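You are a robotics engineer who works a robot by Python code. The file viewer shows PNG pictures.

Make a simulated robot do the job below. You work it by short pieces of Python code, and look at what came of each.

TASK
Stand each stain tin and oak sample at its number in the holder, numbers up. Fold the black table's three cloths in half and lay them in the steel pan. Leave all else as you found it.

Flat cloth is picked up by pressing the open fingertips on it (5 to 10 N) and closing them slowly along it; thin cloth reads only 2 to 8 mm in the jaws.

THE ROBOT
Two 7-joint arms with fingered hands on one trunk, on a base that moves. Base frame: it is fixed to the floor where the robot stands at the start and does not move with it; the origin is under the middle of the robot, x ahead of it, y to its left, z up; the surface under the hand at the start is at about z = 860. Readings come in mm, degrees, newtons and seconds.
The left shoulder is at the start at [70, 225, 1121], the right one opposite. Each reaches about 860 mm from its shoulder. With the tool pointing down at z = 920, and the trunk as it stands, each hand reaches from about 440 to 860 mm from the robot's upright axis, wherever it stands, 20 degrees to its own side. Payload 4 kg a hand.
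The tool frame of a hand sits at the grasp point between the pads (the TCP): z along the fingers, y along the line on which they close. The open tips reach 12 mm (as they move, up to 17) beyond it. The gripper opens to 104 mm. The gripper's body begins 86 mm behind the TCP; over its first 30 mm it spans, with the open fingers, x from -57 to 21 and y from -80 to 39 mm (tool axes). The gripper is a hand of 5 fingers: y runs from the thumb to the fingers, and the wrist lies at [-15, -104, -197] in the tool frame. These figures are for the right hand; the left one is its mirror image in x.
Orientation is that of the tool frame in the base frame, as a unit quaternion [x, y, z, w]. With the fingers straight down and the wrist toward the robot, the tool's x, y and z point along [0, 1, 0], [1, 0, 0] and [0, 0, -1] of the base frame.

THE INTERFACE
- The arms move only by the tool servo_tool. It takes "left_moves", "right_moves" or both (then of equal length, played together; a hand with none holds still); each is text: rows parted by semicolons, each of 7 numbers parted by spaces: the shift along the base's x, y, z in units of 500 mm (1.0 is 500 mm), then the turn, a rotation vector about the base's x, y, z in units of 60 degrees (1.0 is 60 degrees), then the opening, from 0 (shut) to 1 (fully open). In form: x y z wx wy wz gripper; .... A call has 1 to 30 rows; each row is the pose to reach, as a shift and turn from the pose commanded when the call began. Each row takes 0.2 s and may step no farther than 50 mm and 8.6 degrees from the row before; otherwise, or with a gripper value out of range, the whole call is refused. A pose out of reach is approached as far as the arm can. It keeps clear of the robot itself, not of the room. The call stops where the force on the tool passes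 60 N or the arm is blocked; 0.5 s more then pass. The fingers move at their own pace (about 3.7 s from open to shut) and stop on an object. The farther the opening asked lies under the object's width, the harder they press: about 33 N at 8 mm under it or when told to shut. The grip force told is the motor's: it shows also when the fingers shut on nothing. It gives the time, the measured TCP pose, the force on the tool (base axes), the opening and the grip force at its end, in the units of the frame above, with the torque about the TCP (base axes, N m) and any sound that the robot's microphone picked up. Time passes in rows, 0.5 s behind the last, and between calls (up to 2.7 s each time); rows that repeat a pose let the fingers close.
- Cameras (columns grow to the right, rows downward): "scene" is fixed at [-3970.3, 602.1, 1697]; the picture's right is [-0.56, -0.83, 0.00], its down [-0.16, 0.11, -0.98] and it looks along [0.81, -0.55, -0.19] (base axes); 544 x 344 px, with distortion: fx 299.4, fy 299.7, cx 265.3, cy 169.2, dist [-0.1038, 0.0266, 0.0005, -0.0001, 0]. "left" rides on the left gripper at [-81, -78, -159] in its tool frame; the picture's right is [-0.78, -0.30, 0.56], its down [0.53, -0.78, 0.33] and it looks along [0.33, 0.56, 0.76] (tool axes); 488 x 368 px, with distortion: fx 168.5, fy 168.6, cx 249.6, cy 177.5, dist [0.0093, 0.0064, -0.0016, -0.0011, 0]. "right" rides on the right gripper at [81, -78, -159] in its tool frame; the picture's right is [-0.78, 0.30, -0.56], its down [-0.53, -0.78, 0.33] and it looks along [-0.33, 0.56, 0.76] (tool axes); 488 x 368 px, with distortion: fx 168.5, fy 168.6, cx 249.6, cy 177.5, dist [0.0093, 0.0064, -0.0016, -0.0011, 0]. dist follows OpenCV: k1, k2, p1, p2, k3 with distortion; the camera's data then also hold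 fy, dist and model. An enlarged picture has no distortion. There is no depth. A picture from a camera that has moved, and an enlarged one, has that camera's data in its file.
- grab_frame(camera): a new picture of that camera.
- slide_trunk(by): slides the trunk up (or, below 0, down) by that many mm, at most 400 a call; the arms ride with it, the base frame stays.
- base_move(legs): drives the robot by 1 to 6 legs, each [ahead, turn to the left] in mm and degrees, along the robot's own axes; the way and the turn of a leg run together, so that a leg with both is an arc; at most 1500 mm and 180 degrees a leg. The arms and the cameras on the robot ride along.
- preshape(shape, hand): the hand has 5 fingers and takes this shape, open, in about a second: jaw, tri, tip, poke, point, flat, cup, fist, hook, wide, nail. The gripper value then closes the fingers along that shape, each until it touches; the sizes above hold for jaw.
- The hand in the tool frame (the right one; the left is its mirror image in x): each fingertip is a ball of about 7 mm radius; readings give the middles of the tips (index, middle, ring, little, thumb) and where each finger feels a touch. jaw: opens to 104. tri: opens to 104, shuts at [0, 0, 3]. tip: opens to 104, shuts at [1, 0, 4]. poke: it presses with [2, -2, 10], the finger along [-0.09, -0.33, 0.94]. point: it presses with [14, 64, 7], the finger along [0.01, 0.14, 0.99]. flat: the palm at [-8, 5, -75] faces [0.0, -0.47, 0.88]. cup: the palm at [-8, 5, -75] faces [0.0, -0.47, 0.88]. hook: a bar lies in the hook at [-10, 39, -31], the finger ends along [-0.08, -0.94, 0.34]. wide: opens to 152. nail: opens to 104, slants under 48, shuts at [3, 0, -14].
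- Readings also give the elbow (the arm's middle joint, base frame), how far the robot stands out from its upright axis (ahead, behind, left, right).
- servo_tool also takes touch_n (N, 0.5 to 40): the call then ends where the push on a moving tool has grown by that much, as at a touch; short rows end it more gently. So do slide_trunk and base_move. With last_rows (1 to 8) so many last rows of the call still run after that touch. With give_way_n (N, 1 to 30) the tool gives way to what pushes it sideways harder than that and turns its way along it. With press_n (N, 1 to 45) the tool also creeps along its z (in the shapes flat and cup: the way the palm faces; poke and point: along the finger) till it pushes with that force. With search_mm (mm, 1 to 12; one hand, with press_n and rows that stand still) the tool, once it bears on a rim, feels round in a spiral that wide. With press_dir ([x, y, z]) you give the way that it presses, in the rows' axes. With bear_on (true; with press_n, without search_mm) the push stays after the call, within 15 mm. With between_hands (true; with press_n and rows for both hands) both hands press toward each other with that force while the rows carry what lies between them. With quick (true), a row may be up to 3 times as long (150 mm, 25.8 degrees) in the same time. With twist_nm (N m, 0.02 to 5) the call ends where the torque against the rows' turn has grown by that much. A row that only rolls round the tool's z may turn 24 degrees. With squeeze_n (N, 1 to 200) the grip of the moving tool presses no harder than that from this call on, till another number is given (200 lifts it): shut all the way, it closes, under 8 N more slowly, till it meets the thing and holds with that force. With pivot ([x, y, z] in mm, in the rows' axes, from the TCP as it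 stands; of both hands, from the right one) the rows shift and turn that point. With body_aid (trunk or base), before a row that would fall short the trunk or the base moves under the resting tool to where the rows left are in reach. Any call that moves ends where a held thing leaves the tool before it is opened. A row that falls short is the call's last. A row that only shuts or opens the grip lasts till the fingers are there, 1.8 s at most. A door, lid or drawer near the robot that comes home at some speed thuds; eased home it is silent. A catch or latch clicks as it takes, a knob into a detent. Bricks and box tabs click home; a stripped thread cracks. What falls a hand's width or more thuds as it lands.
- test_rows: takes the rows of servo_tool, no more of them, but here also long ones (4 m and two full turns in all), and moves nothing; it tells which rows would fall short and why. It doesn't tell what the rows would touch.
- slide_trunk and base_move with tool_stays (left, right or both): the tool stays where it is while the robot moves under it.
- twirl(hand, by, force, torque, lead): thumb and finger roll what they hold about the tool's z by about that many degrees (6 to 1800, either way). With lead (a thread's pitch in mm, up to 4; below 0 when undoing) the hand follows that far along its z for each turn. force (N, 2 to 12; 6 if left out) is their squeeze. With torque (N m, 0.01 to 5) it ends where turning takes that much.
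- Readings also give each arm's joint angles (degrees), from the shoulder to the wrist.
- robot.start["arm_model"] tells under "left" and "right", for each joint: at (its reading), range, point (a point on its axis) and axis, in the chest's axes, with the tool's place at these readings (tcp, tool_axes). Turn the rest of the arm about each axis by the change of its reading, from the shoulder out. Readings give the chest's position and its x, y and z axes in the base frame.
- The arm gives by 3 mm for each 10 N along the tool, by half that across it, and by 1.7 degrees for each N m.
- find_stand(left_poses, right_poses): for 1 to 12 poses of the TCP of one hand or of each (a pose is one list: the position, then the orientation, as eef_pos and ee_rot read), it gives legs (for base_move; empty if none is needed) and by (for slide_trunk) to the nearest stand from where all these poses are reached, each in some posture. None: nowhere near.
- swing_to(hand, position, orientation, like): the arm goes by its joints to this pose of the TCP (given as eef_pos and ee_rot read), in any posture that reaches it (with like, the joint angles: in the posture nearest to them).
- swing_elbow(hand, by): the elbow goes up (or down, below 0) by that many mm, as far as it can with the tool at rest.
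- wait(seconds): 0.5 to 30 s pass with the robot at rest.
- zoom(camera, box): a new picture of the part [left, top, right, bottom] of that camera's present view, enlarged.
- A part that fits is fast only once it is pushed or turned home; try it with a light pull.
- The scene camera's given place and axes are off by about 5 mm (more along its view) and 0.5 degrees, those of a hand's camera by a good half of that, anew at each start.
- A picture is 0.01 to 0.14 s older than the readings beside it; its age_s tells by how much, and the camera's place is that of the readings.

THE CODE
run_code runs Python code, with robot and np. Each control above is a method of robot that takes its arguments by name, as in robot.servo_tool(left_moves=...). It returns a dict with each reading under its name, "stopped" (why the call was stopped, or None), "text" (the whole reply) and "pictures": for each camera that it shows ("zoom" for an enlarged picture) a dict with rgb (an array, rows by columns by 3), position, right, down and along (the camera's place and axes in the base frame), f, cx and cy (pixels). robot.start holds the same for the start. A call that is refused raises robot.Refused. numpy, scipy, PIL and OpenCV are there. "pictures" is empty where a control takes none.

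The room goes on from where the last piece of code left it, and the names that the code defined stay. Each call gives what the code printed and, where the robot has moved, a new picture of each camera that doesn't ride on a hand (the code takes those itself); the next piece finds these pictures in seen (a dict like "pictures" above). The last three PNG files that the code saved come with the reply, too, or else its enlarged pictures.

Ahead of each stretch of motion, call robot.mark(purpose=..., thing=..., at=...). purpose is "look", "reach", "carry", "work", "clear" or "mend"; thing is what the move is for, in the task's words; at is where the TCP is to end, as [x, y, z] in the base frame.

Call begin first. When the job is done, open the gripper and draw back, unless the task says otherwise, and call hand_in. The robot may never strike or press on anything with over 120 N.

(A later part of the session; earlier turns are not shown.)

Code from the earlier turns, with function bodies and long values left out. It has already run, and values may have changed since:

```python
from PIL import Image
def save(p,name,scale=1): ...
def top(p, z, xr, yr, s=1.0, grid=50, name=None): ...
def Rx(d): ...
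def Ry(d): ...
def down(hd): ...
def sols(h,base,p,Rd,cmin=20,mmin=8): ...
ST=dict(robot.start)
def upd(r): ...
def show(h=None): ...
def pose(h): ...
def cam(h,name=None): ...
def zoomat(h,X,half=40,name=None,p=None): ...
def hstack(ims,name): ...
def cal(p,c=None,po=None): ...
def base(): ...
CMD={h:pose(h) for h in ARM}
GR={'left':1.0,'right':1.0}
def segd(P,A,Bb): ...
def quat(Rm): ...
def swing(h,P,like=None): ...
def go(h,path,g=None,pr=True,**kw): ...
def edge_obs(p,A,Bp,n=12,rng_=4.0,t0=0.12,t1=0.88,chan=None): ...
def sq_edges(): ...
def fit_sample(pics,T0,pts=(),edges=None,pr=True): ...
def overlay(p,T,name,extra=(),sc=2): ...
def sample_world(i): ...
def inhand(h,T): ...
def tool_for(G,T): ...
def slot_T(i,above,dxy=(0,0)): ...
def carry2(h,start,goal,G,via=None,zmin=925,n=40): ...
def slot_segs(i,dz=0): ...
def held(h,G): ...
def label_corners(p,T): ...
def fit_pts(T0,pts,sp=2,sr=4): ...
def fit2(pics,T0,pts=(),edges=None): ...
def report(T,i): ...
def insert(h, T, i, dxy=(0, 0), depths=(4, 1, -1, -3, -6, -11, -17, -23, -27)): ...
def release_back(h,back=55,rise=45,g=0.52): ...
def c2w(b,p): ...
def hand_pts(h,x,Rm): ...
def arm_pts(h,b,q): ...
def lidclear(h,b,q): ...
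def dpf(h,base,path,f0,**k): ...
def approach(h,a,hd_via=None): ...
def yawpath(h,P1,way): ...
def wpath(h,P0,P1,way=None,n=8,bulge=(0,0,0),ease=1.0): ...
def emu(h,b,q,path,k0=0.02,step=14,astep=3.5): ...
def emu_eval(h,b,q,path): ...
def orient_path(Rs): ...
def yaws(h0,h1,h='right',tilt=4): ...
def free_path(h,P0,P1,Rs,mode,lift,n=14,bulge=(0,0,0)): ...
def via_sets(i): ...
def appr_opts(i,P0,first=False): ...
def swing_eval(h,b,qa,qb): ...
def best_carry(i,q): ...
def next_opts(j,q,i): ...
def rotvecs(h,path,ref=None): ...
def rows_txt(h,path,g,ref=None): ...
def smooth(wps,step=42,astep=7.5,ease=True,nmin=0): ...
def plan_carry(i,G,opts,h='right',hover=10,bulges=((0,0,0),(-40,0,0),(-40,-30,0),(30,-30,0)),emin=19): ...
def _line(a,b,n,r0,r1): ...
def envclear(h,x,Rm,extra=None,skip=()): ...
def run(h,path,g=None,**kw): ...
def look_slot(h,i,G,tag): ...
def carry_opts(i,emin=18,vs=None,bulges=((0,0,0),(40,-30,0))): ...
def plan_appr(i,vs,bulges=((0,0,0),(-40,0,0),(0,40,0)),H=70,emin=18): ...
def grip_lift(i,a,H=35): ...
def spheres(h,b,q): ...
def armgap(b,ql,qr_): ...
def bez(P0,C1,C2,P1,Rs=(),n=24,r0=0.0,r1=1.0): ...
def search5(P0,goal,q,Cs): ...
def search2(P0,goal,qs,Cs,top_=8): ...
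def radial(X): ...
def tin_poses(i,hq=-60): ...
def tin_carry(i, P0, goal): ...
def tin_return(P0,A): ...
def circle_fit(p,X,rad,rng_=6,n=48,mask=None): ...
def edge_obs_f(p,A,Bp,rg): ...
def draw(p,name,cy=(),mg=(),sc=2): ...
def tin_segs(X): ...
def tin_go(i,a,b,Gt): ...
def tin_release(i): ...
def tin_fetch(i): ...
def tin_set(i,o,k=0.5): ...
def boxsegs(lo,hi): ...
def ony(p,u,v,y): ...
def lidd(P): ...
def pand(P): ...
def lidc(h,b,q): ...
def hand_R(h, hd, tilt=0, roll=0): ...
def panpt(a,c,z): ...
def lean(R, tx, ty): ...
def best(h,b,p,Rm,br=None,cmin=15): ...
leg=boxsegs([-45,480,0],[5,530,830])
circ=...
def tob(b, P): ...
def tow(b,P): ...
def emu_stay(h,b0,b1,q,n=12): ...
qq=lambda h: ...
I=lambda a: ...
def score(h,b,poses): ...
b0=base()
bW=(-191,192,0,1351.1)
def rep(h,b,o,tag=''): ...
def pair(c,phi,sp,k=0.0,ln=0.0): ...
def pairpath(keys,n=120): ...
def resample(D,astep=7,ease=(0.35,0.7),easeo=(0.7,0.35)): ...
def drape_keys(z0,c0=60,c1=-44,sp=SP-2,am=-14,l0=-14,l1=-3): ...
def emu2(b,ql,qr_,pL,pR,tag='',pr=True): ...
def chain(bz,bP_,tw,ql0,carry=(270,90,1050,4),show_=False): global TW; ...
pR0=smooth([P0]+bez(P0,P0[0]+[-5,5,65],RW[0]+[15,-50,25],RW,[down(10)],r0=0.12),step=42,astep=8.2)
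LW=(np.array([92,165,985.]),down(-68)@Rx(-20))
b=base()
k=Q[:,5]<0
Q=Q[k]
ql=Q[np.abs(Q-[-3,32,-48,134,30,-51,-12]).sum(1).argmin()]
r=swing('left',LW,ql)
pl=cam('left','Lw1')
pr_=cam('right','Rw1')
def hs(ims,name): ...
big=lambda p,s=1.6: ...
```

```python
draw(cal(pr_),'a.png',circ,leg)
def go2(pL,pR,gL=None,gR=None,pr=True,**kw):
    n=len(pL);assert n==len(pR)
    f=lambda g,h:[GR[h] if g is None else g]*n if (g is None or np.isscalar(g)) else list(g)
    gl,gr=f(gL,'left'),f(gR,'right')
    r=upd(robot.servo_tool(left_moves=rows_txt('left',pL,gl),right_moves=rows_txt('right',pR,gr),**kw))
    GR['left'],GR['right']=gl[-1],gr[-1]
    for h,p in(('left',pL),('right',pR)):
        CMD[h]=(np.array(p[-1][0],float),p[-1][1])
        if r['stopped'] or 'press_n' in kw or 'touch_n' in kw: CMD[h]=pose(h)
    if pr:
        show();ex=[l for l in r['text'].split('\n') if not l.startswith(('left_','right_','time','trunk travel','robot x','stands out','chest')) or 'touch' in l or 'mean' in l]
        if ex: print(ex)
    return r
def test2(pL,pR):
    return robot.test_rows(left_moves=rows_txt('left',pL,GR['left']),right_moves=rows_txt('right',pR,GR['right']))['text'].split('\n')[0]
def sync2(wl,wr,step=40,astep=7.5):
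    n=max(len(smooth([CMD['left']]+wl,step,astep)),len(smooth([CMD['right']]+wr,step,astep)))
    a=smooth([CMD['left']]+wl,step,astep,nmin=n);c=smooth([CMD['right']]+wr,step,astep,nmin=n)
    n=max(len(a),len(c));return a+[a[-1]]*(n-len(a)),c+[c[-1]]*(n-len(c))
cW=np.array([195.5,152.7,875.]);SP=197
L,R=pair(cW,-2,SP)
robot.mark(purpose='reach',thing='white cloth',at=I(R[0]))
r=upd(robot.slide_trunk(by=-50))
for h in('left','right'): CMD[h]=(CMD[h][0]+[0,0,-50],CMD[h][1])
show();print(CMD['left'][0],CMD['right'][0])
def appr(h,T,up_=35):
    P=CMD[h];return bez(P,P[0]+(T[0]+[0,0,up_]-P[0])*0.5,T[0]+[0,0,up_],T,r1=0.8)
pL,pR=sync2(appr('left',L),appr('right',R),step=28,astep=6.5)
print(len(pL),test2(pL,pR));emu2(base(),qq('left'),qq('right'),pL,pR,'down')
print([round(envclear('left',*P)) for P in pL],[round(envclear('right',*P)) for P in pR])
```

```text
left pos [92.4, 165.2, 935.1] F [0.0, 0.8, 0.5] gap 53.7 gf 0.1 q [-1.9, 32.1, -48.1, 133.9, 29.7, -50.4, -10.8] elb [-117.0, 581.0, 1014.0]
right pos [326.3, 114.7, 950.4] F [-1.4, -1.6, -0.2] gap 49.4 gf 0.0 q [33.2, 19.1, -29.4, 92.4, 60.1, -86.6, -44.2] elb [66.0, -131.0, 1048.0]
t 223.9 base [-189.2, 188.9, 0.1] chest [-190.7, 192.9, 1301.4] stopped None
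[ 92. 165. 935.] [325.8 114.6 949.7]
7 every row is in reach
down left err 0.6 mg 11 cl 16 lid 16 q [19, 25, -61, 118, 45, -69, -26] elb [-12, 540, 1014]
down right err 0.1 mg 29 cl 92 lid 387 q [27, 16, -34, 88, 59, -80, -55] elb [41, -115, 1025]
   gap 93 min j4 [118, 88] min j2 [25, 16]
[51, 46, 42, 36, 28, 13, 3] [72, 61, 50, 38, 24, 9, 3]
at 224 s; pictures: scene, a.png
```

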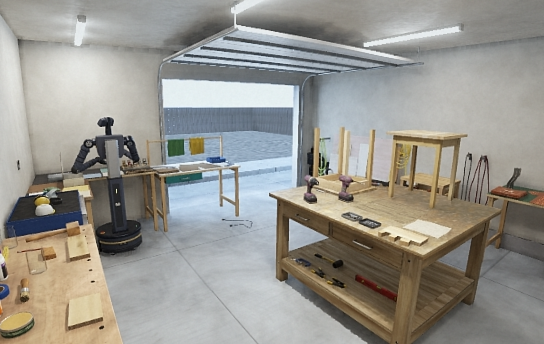

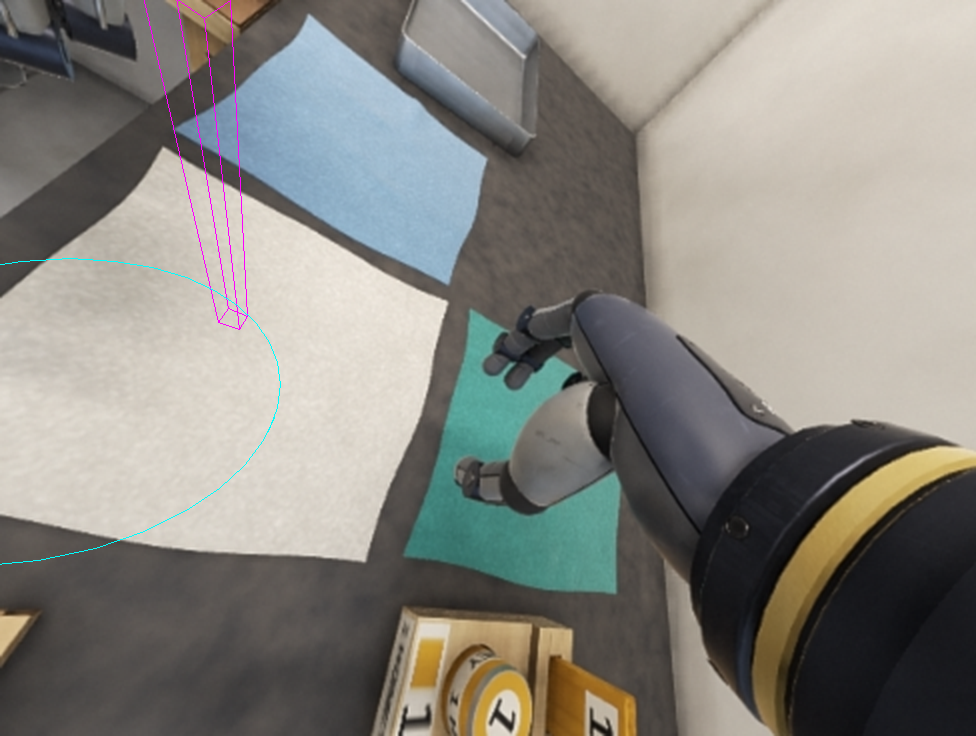

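```python
r=upd(robot.swing_elbow(hand='left',by=55));show('left')
pL,pR=sync2(appr('left',L),appr('right',R),step=28,astep=6.5)
print(len(pL),test2(pL,pR));ql,qr2=emu2(base(),qq('left'),qq('right'),pL,pR,'down')
if lidc('left',base(),ql)>35:
    r=go2(pL,pR,0.47,0.47)
    pl=cam('left','Lw2');pr_=cam('right','Rw2');hs([big(pl),big(pr_)],'a.png')
    print(ST['left_fingertips'],ST['right_fingertips'])
```

```text
left pos [92.4, 165.2, 934.7] F [1.4, 1.2, 1.1] gap 53.7 gf 0.2 q [22.9, 43.0, -75.0, 133.9, 16.1, -40.7, 20.0] elb [-17.0, 629.0, 1069.0]
t 225.2 base [-189.2, 188.8, 0.1] chest [-190.5, 192.9, 1301.7] stopped None
7 every row is in reach
down left err 0.4 mg 11 cl 25 lid 27 q [46, 31, -91, 118, 49, -50, -5] elb [92, 571, 1100]
down right err 0.1 mg 29 cl 93 lid 387 q [27, 16, -34, 88, 59, -80, -55] elb [41, -115, 1026]
   gap 93 min j4 [118, 88] min j2 [31, 16]
left pos [97.3, 156.7, 875.2] F [0.7, 0.7, 1.3] gap 48.9 gf 0.1 q [46.0, 31.0, -90.2, 117.9, 49.3, -50.3, -5.5] elb [90.0, 571.0, 1098.0]
right pos [293.3, 148.7, 875.1] F [-0.3, -0.1, -1.0] gap 49.4 gf 0.1 q [27.5, 16.8, -34.6, 87.8, 59.4, -79.5, -54.8] elb [41.0, -117.0, 1026.0]
t 227.7 base [-189.2, 188.8, 0.1] chest [-190.5, 192.9, 1301.7] stopped None
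["left joints allow a turn about the tool's z of: [200.0, -130.0]", "right joints allow a turn about the tool's z of: [100.0, -140.0]"]
[[-7.6, 31.2, 4.0], [9.0, 32.3, 2.5], [25.1, -7.6, -55.2], [36.1, -8.1, -62.1], [0.7, -31.7, 3.3]] [[8.0, 32.7, 3.9], [-8.7, 32.0, 4.5], [-25.2, -7.3, -54.6], [-37.4, -7.8, -61.0], [0.9, -33.0, 3.1]]
at 228 s; pictures: scene, a.png
```

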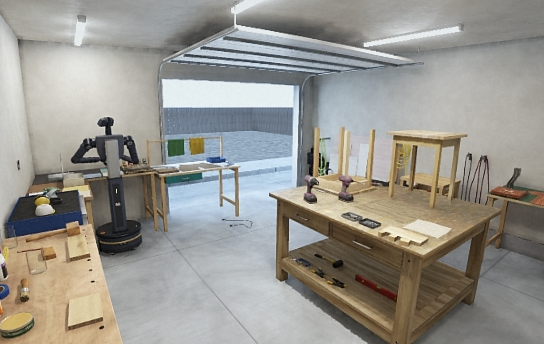

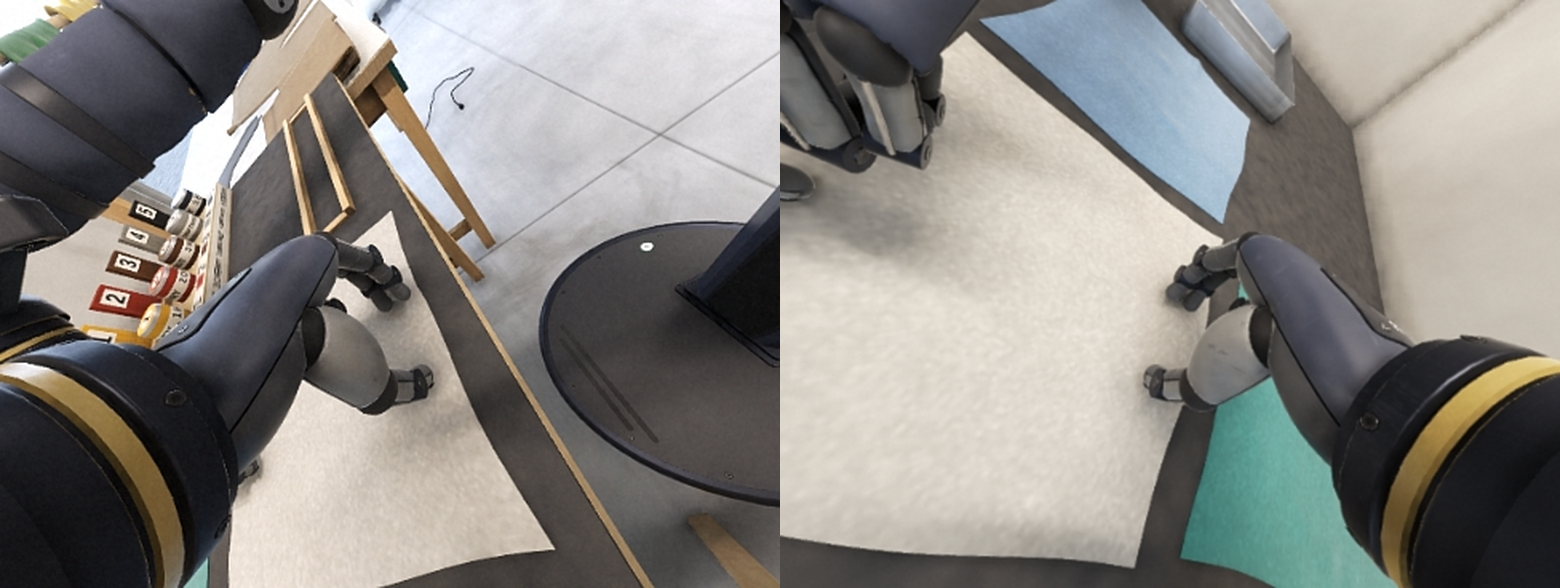

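```python
def pinch2(g0=0.47,n_press=7):
    g=[g0]*4+list(np.linspace(g0,0.13,9)[1:])+[0,0,0]
    L,R=CMD['left'],CMD['right']
    return go2([L]*len(g),[R]*len(g),g,g,press_n=n_press,squeeze_n=25)
robot.mark(purpose='work',thing='white cloth',at=[293,149,872])
r=pinch2()
pl=cam('left','Lw3');pr_=cam('right','Rw3');hs([big(pl),big(pr_)],'a.png')
print(ST['left_fingertips'],ST['right_fingertips'])
zl=zoomat('left',pose('left')[0],45);zr=zoomat('right',pose('right')[0],45);hs([zl,zr],'b.png')
```

```text
left pos [96.3, 155.9, 871.0] F [1.8, -0.6, 3.0] gap 21.6 gf 10.1 q [45.5, 30.8, -90.4, 117.3, 48.8, -49.9, -5.7] elb [89.0, 570.0, 1096.0]
right pos [294.1, 152.2, 872.2] F [-0.4, 0.7, 3.4] gap 37.5 gf 0.0 q [27.5, 16.4, -34.7, 87.0, 59.5, -78.8, -55.2] elb [41.0, -114.0, 1026.0]
t 229.7 base [-189.2, 188.8, 0.1] chest [-191.0, 193.3, 1301.7] stopped stopped in row 6 (right hand): the held thing left the tool; the commanded pose is now the measured one
['left_mean force: [1.2, 0.41, 3.72]', 'right_mean force: [-0.31, -0.98, 4.84]', "left joints allow a turn about the tool's z of: [200.0, -130.0]", "right joints allow a turn about the tool's z of: [100.0, -140.0]", 'stopped in row 6 (right hand): the held thing left the tool; the commanded pose is now the measured one']
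[[-8.3, 14.4, 2.5], [9.3, 15.1, 1.8], [24.9, -6.9, -62.6], [35.8, -7.6, -67.6], [-1.0, -6.8, -0.5]] [[9.0, 28.7, 3.4], [-9.2, 27.1, 4.7], [-25.2, -7.3, -54.6], [-36.2, -8.1, -62.4], [0.5, -25.4, 2.7]]
at 230 s; pictures: scene, a.png, b.png
```

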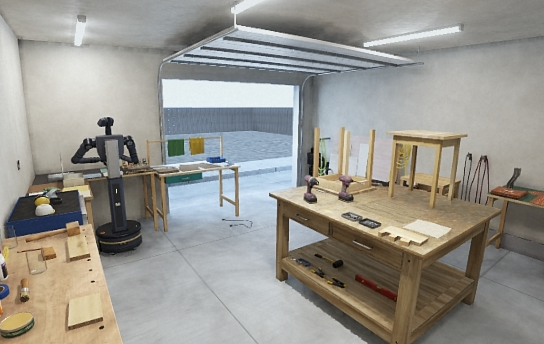

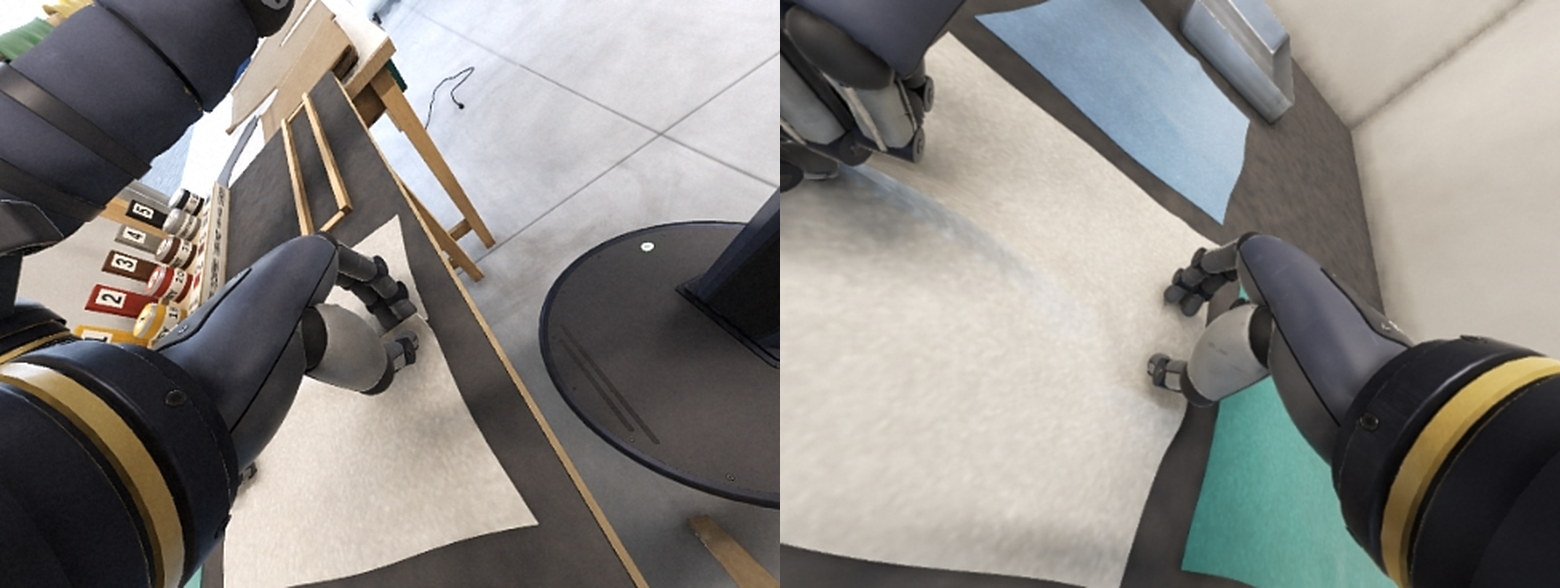

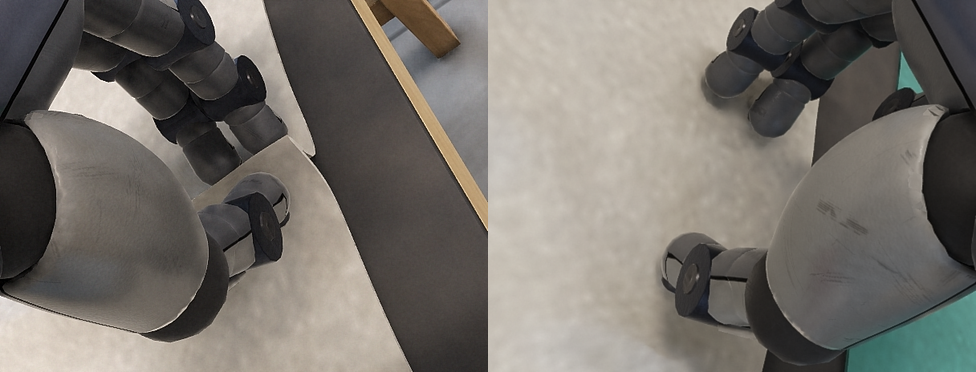

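```python
L,R=CMD['left'],CMD['right']
gr=[0.36]*3+[0]*9;gl=[0]*12
r=go2([L]*12,[R]*12,gl,gr,press_n=7)
pl=cam('left','Lw4');pr_=cam('right','Rw4');hs([big(pl),big(pr_)],'a.png')
print(ST['left_fingertips'],ST['right_fingertips'])
zl=zoomat('left',pose('left')[0],45);zr=zoomat('right',pose('right')[0],45);hs([zl,zr],'b.png')
```

```text
left pos [97.0, 155.3, 871.1] F [2.7, 1.1, 7.7] gap 1.1 gf 24.9 q [45.5, 30.8, -90.3, 117.2, 48.8, -49.7, -5.8] elb [89.0, 570.0, 1096.0]
right pos [295.2, 152.8, 872.0] F [0.9, -1.1, 8.6] gap 4.3 gf 24.7 q [27.4, 16.3, -34.6, 86.7, 59.6, -78.4, -55.5] elb [41.0, -114.0, 1026.0]
t 233.6 base [-189.1, 188.8, 0.1] chest [-191.4, 193.1, 1301.8] stopped None
['left_mean force: [1.78, 0.09, 6.97]', 'left_touch: [[-8.8, 8.6, 11.7], -, -, -, -]', 'right_mean force: [-0.25, 0.65, 7.18]', "left joints allow a turn about the tool's z of: [200.0, -130.0]", "right joints allow a turn about the tool's z of: [100.0, -140.0]"]
[[-11.2, 6.0, 2.8], [5.5, 7.1, 3.0], [25.2, -4.8, -64.9], [36.9, -5.6, -70.7], [-1.0, -0.9, 0.0]] [[10.5, 13.0, 5.1], [-7.1, 6.7, 2.1], [-25.4, -5.1, -64.8], [-36.9, -6.4, -71.7], [4.2, 4.2, -1.6]]
at 234 s; pictures: scene, a.png, b.png
```

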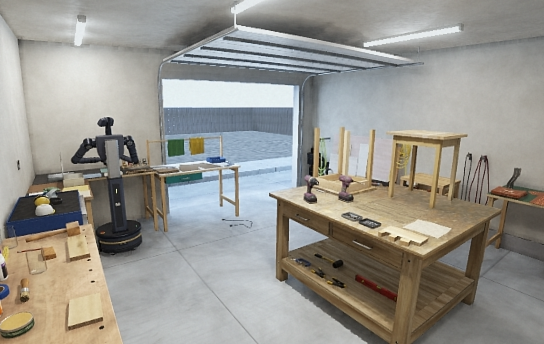

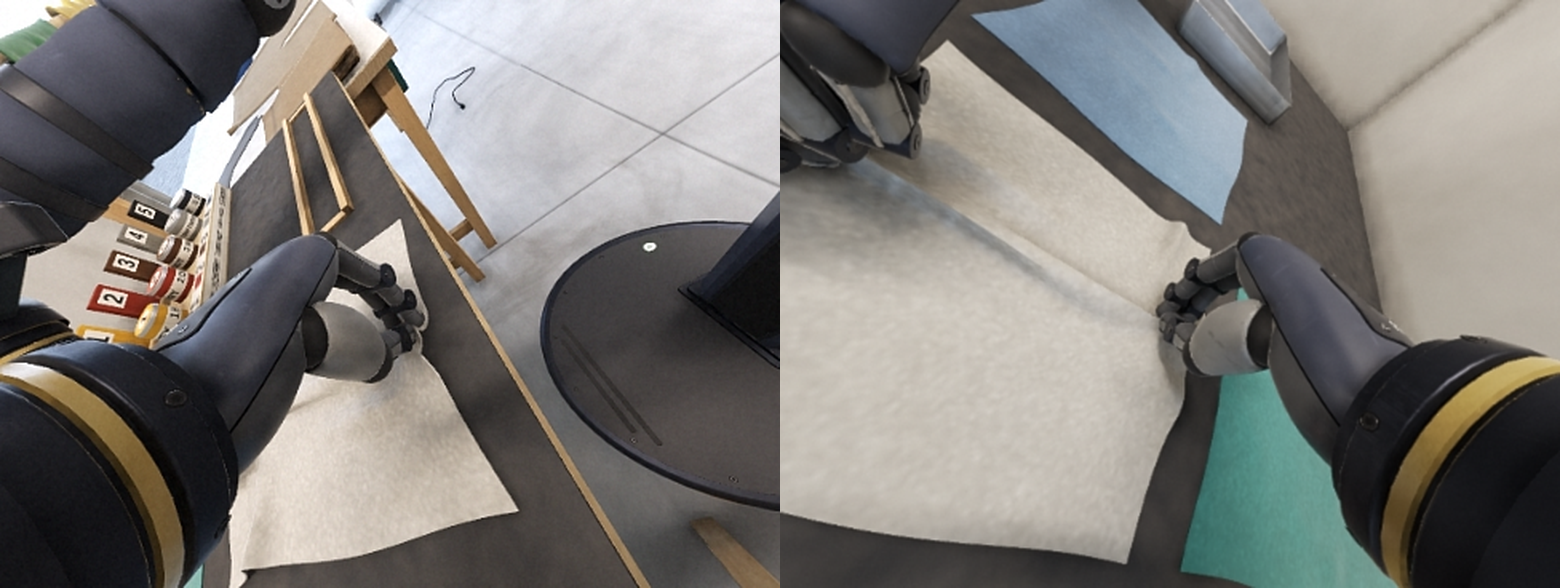

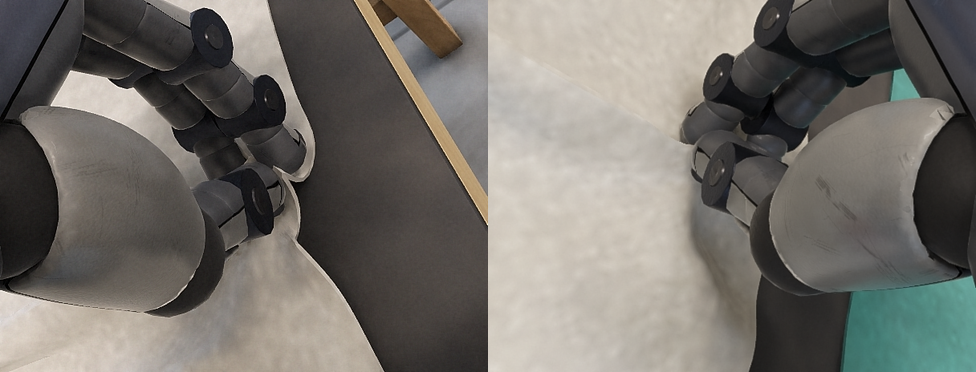

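```python
zr=zoomat('right',pose('right')[0]+[0,5,0],30);save(zr,'a.png',2)
zl=zoomat('left',pose('left')[0],30);save(zl,'b.png',2)
hs([top(cal(pl),861.5,(20,380),(-20,320),s=2),top(cal(pr_),861.5,(20,380),(-20,320),s=2)],'c.png')
```

```text
at 234 s; pictures: a.png, b.png, c.png
```

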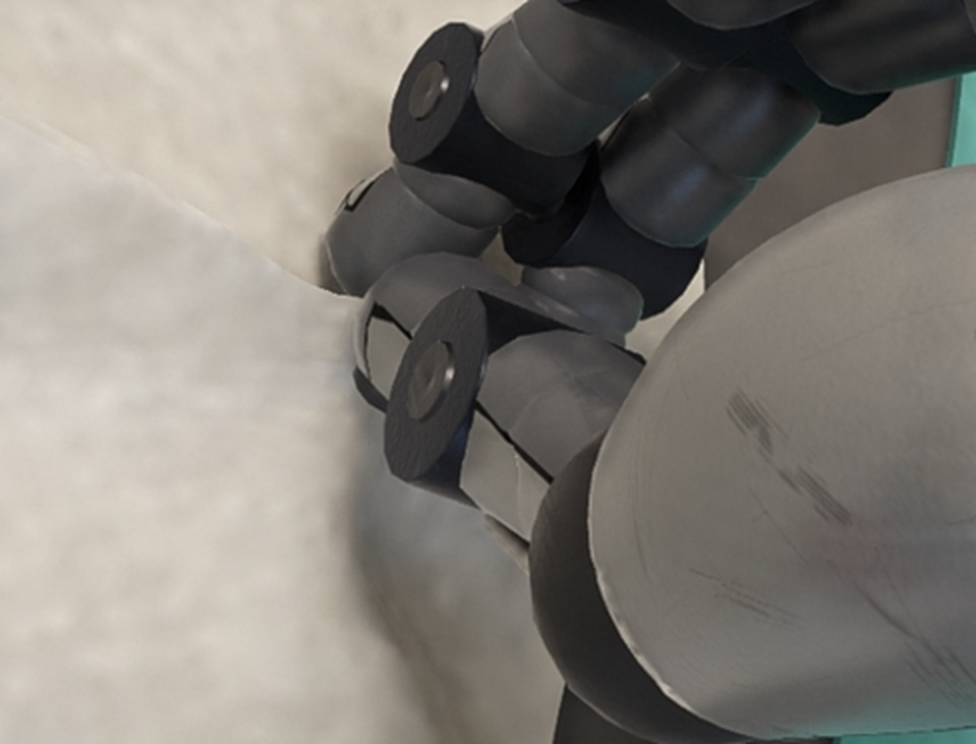

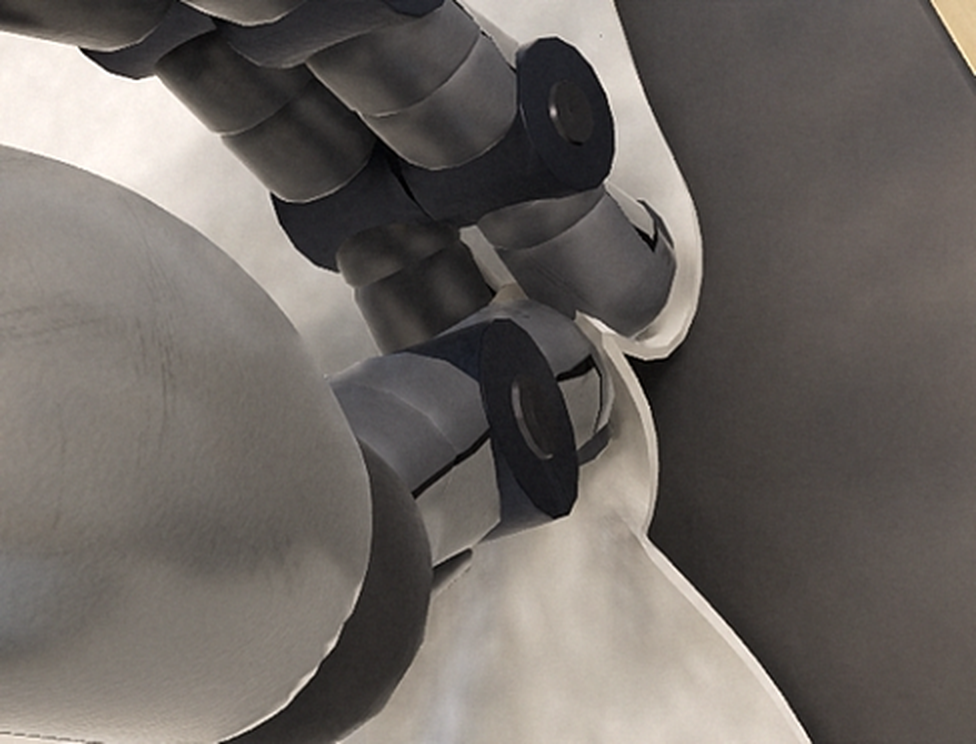

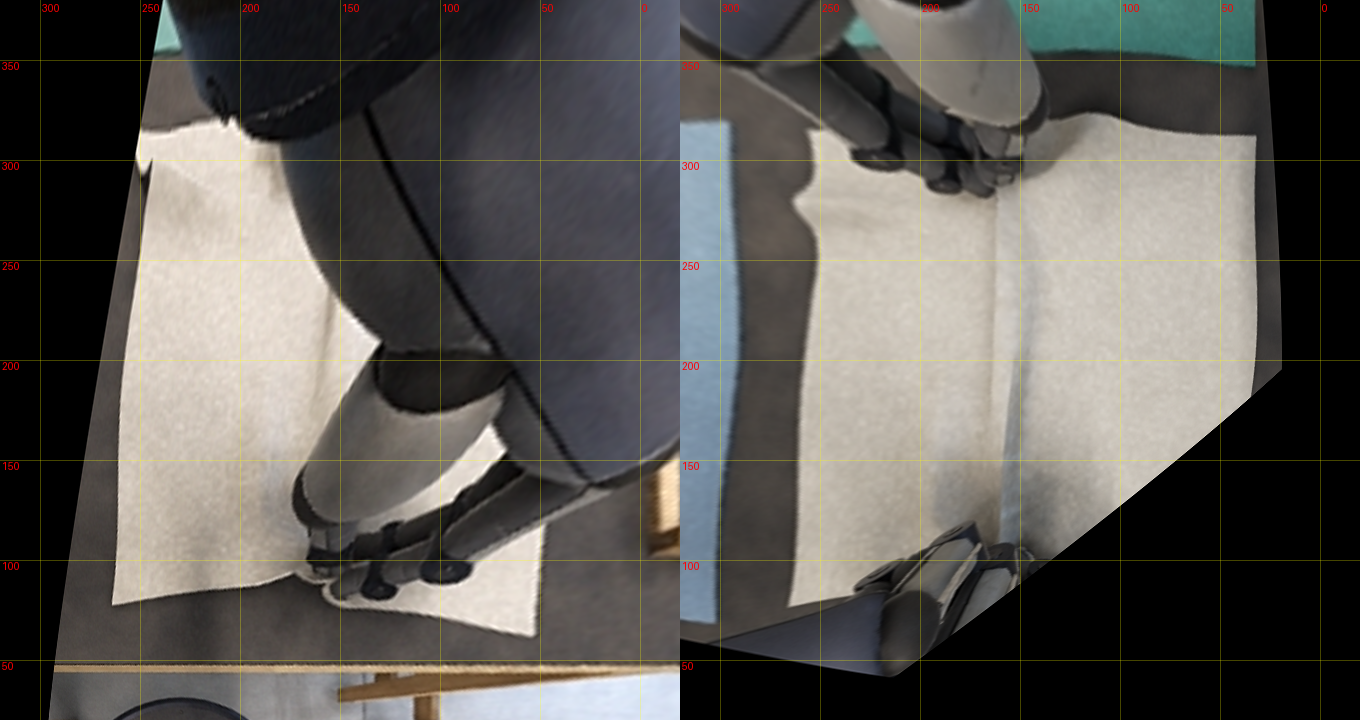

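```python
L,R=CMD['left'],CMD['right']
robot.mark(purpose='work',thing='white cloth',at=[295,153,903])
pL=[(L[0]+[0,0,d],L[1]) for d in(5,13,23,31)];pR=[(R[0]+[-0.5,0,d-1],R[1]) for d in(5,13,23,31)]
r=go2(pL,pR,0,0)
pl=cam('left','Lw5');pr_=cam('right','Rw5');hs([big(pl),big(pr_)],'a.png')
print(ST['left_fingertips'],ST['right_fingertips'])
zl=zoomat('left',pose('left')[0],45);zr=zoomat('right',pose('right')[0],45);hs([zl,zr],'b.png')
```

```text
left pos [96.8, 155.1, 898.6] F [0.2, 1.5, 0.7] gap 1.4 gf 25.1 q [47.6, 31.0, -88.7, 120.9, 50.4, -53.3, -3.6] elb [96.0, 571.0, 1104.0]
right pos [293.4, 150.6, 896.8] F [-0.6, -0.7, -1.3] gap 0.0 gf 2.8 q [28.7, 17.1, -34.3, 90.4, 60.0, -81.6, -52.2] elb [47.0, -118.0, 1030.0]
t 234.9 base [-189.2, 188.8, 0.1] chest [-190.5, 192.7, 1301.7] stopped stopped in row 4 (right hand): the held thing left the tool; the commanded pose is now the measured one
["left joints allow a turn about the tool's z of: [200.0, -120.0]", "right joints allow a turn about the tool's z of: [100.0, -140.0]", 'stopped in row 4 (right hand): the held thing left the tool; the commanded pose is now the measured one']
[[-8.3, 7.1, 4.1], [8.1, 7.5, 3.5], [25.2, -4.8, -64.9], [36.9, -5.6, -70.7], [0.8, -1.0, 0.8]] [[10.6, 8.9, 5.6], [-10.3, -3.8, -1.0], [-23.9, -7.0, -56.0], [-35.5, -9.1, -61.8], [1.3, 11.0, -1.9]]
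at 235 s; pictures: scene, a.png, b.png
```

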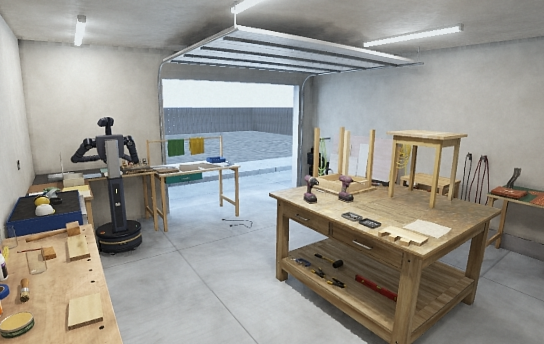

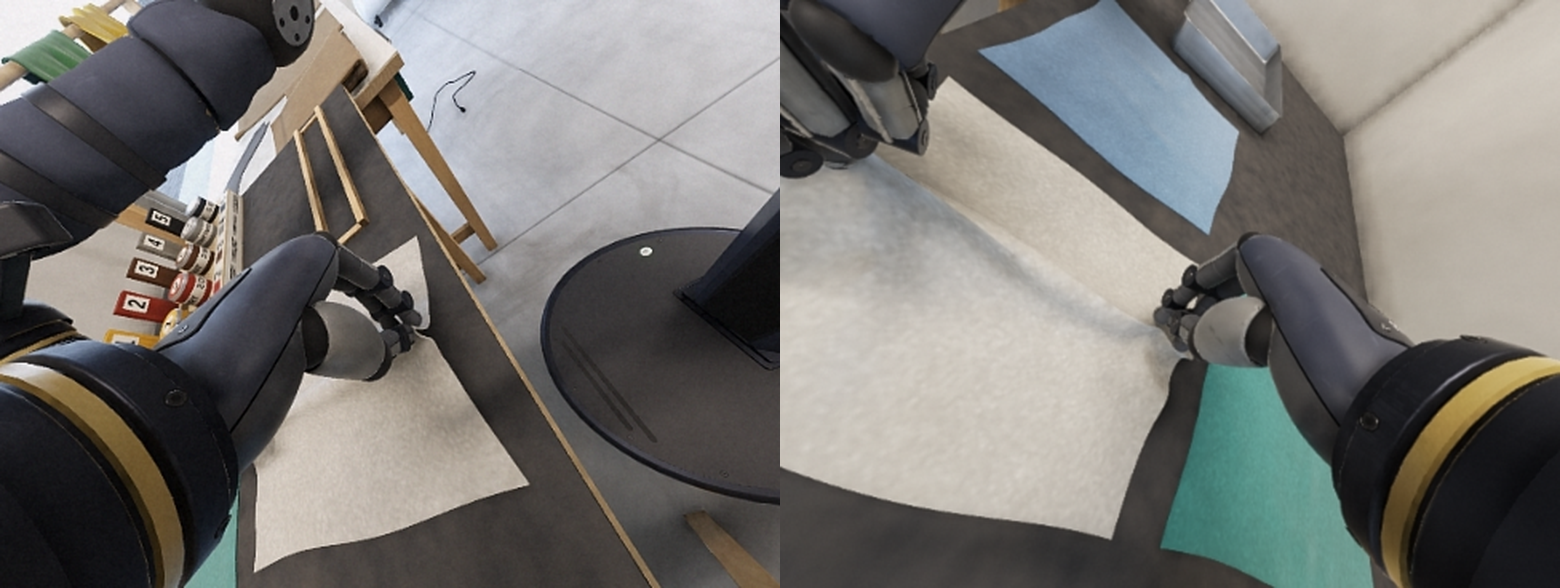

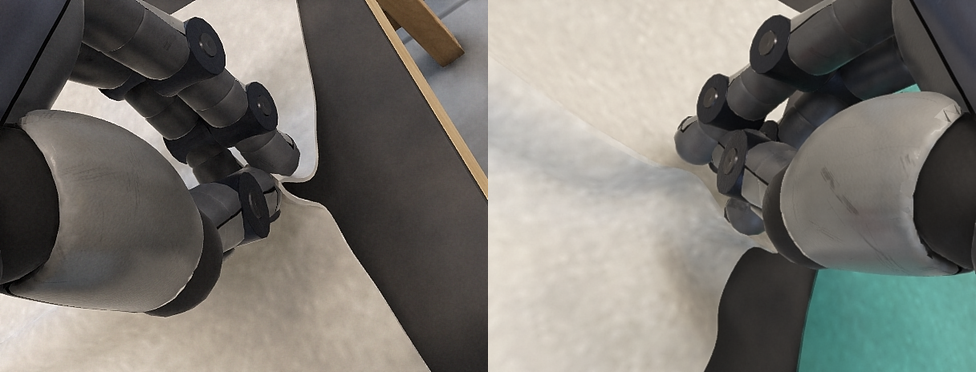

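```python
hs([top(cal(pl),861.5,(20,380),(-20,320),s=2),top(cal(pr_),861.5,(20,380),(-20,320),s=2)],'c.png')
zr=zoomat('right',[295,150,870],70);save(zr,'a.png',2)
```

```text
at 235 s; pictures: c.png, a.png
```

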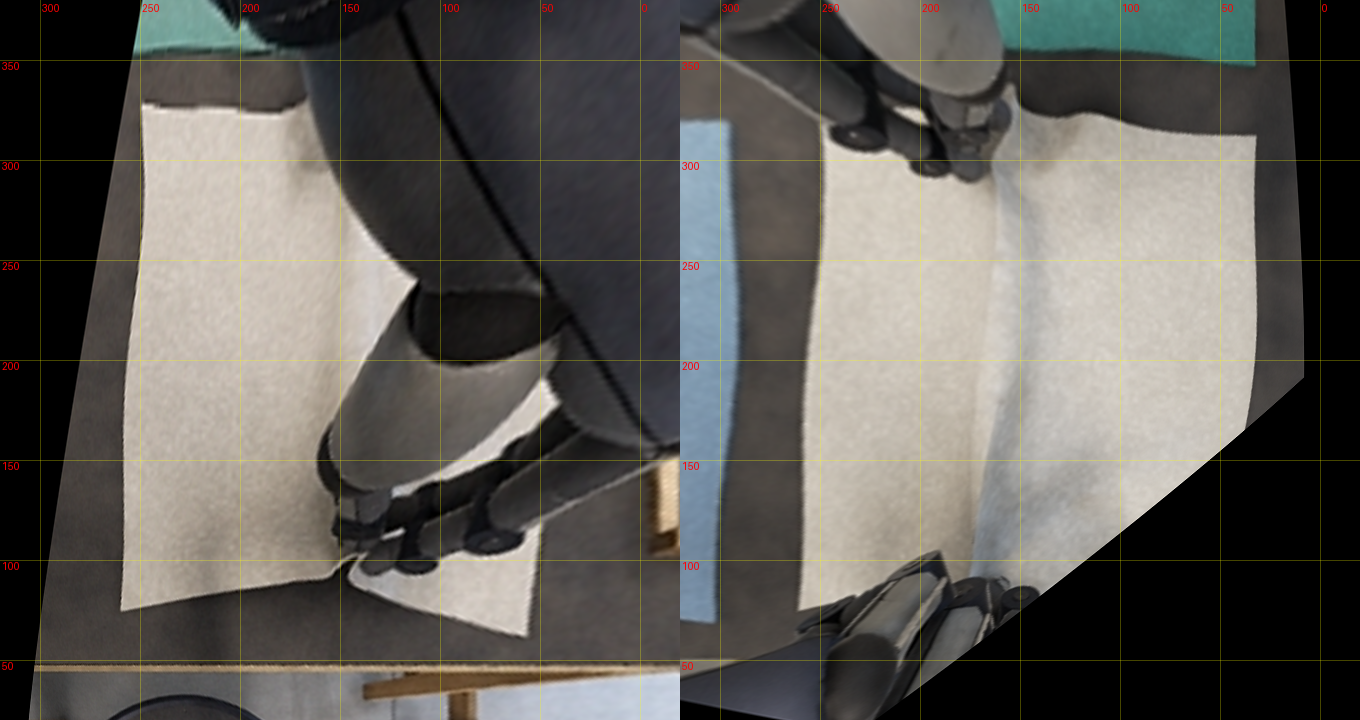

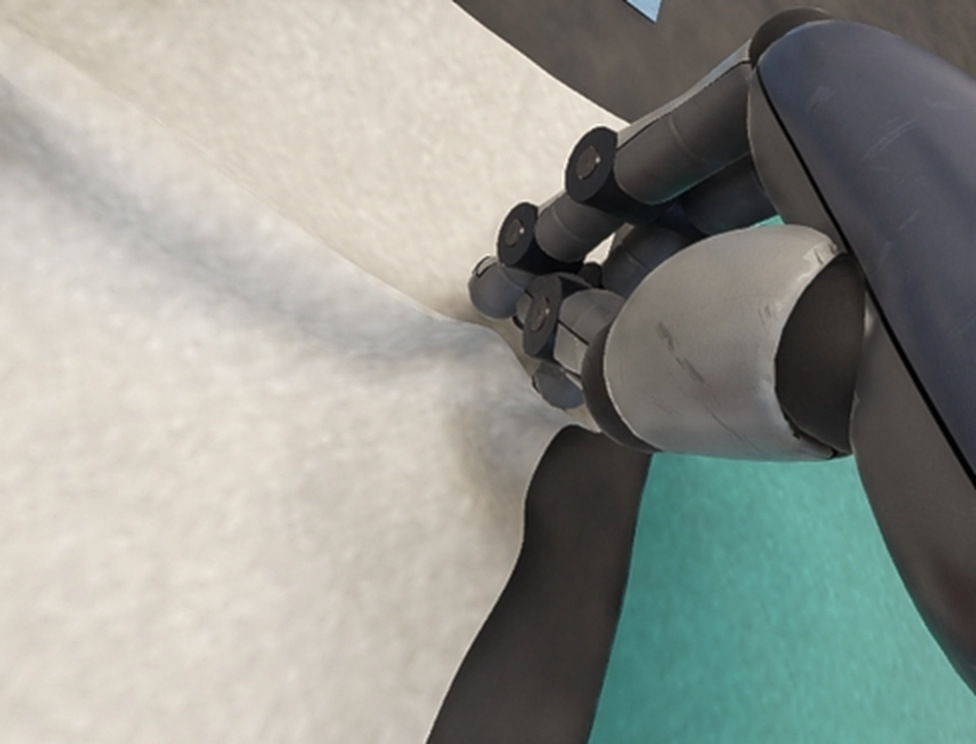

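```python
robot.mark(purpose='mend',thing='white cloth',at=[294,140,872])
P=CMD['right'];Rt=down(86)@Rx(-2.5)
T=(np.array([294,140.5,875.]),Rt)
path=[P,(P[0]+[0,-2,1],P[1]),(P[0]+[0,-5,1],Rt),(np.array([294,142,897.]),Rt),(np.array([294,141,896.]),Rt),(np.array([294,140.5,895.]),Rt),(np.array([294,140.5,893.]),Rt),(np.array([294,140.5,887.]),Rt),(np.array([294,140.5,880.]),Rt),T]
r=go('right',path,0.44)
print(ST['right_fingertips'])
zr=zoomat('right',[295,140,870],55);save(zr,'a.png',2)
```

```text
right pos [293.8, 140.1, 874.4] F [-1.8, -1.5, -0.6] gap 45.1 gf 0.2 q [25.9, 18.2, -32.9, 88.6, 61.0, -77.9, -55.0] elb [33.0, -125.0, 1024.0]
t 238.5 base [-189.2, 188.8, 0.1] chest [-190.5, 192.9, 1301.7] stopped None
["right joints allow a turn about the tool's z of: [100.0, -140.0]"]
[[9.4, 29.7, 3.7], [-9.0, 29.9, 3.9], [-24.6, -6.7, -55.5], [-35.7, -8.1, -61.3], [0.3, -31.0, 3.1]]
at 238 s; pictures: scene, a.png
```

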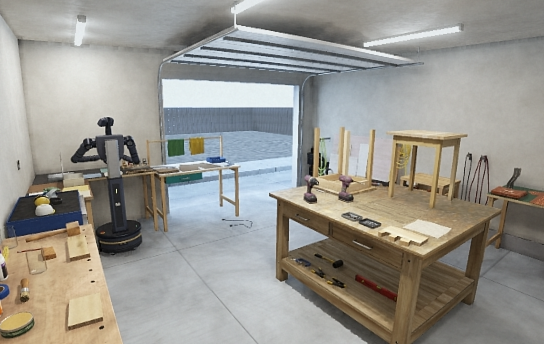

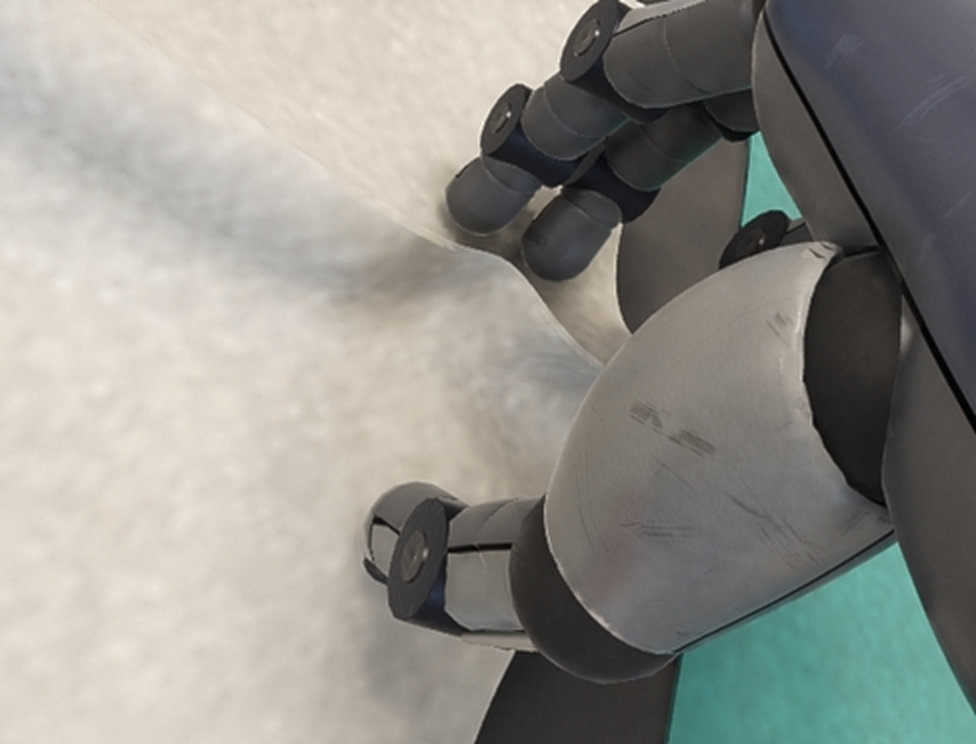

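```python
P=CMD['right']
r=go('right',[P]*14,[0.44]*4+[0]*10,press_n=6,squeeze_n=13)
pl=cam('left','Lw6');pr_=cam('right','Rw6')
print(ST['left_fingertips'],ST['right_fingertips'])
hs([top(cal(pl),861.5,(20,380),(-20,320),s=2),top(cal(pr_),861.5,(20,380),(-20,320),s=2)],'c.png')
zr=zoomat('right',[295,140,875],45);save(zr,'a.png',2)
```

```text
right pos [294.1, 140.5, 872.4] F [-0.2, -2.4, 5.3] gap 0.8 gf 12.9 q [25.9, 18.0, -33.0, 88.2, 60.8, -77.5, -55.3] elb [33.0, -124.0, 1024.0]
t 243.3 base [-189.2, 188.8, 0.1] chest [-191.4, 192.7, 1301.7] stopped None
["right joints allow a turn about the tool's z of: [100.0, -140.0]"]
[[-8.3, 7.1, 4.1], [8.1, 7.5, 3.5], [25.2, -4.8, -64.9], [36.9, -5.6, -70.7], [0.8, -1.0, 0.8]] [[7.1, -1.8, 3.2], [-9.1, -4.1, 1.1], [-25.3, -5.5, -64.6], [-36.4, -6.6, -69.3], [-0.4, -16.0, 1.3]]
at 244 s; pictures: scene, c.png, a.png
```

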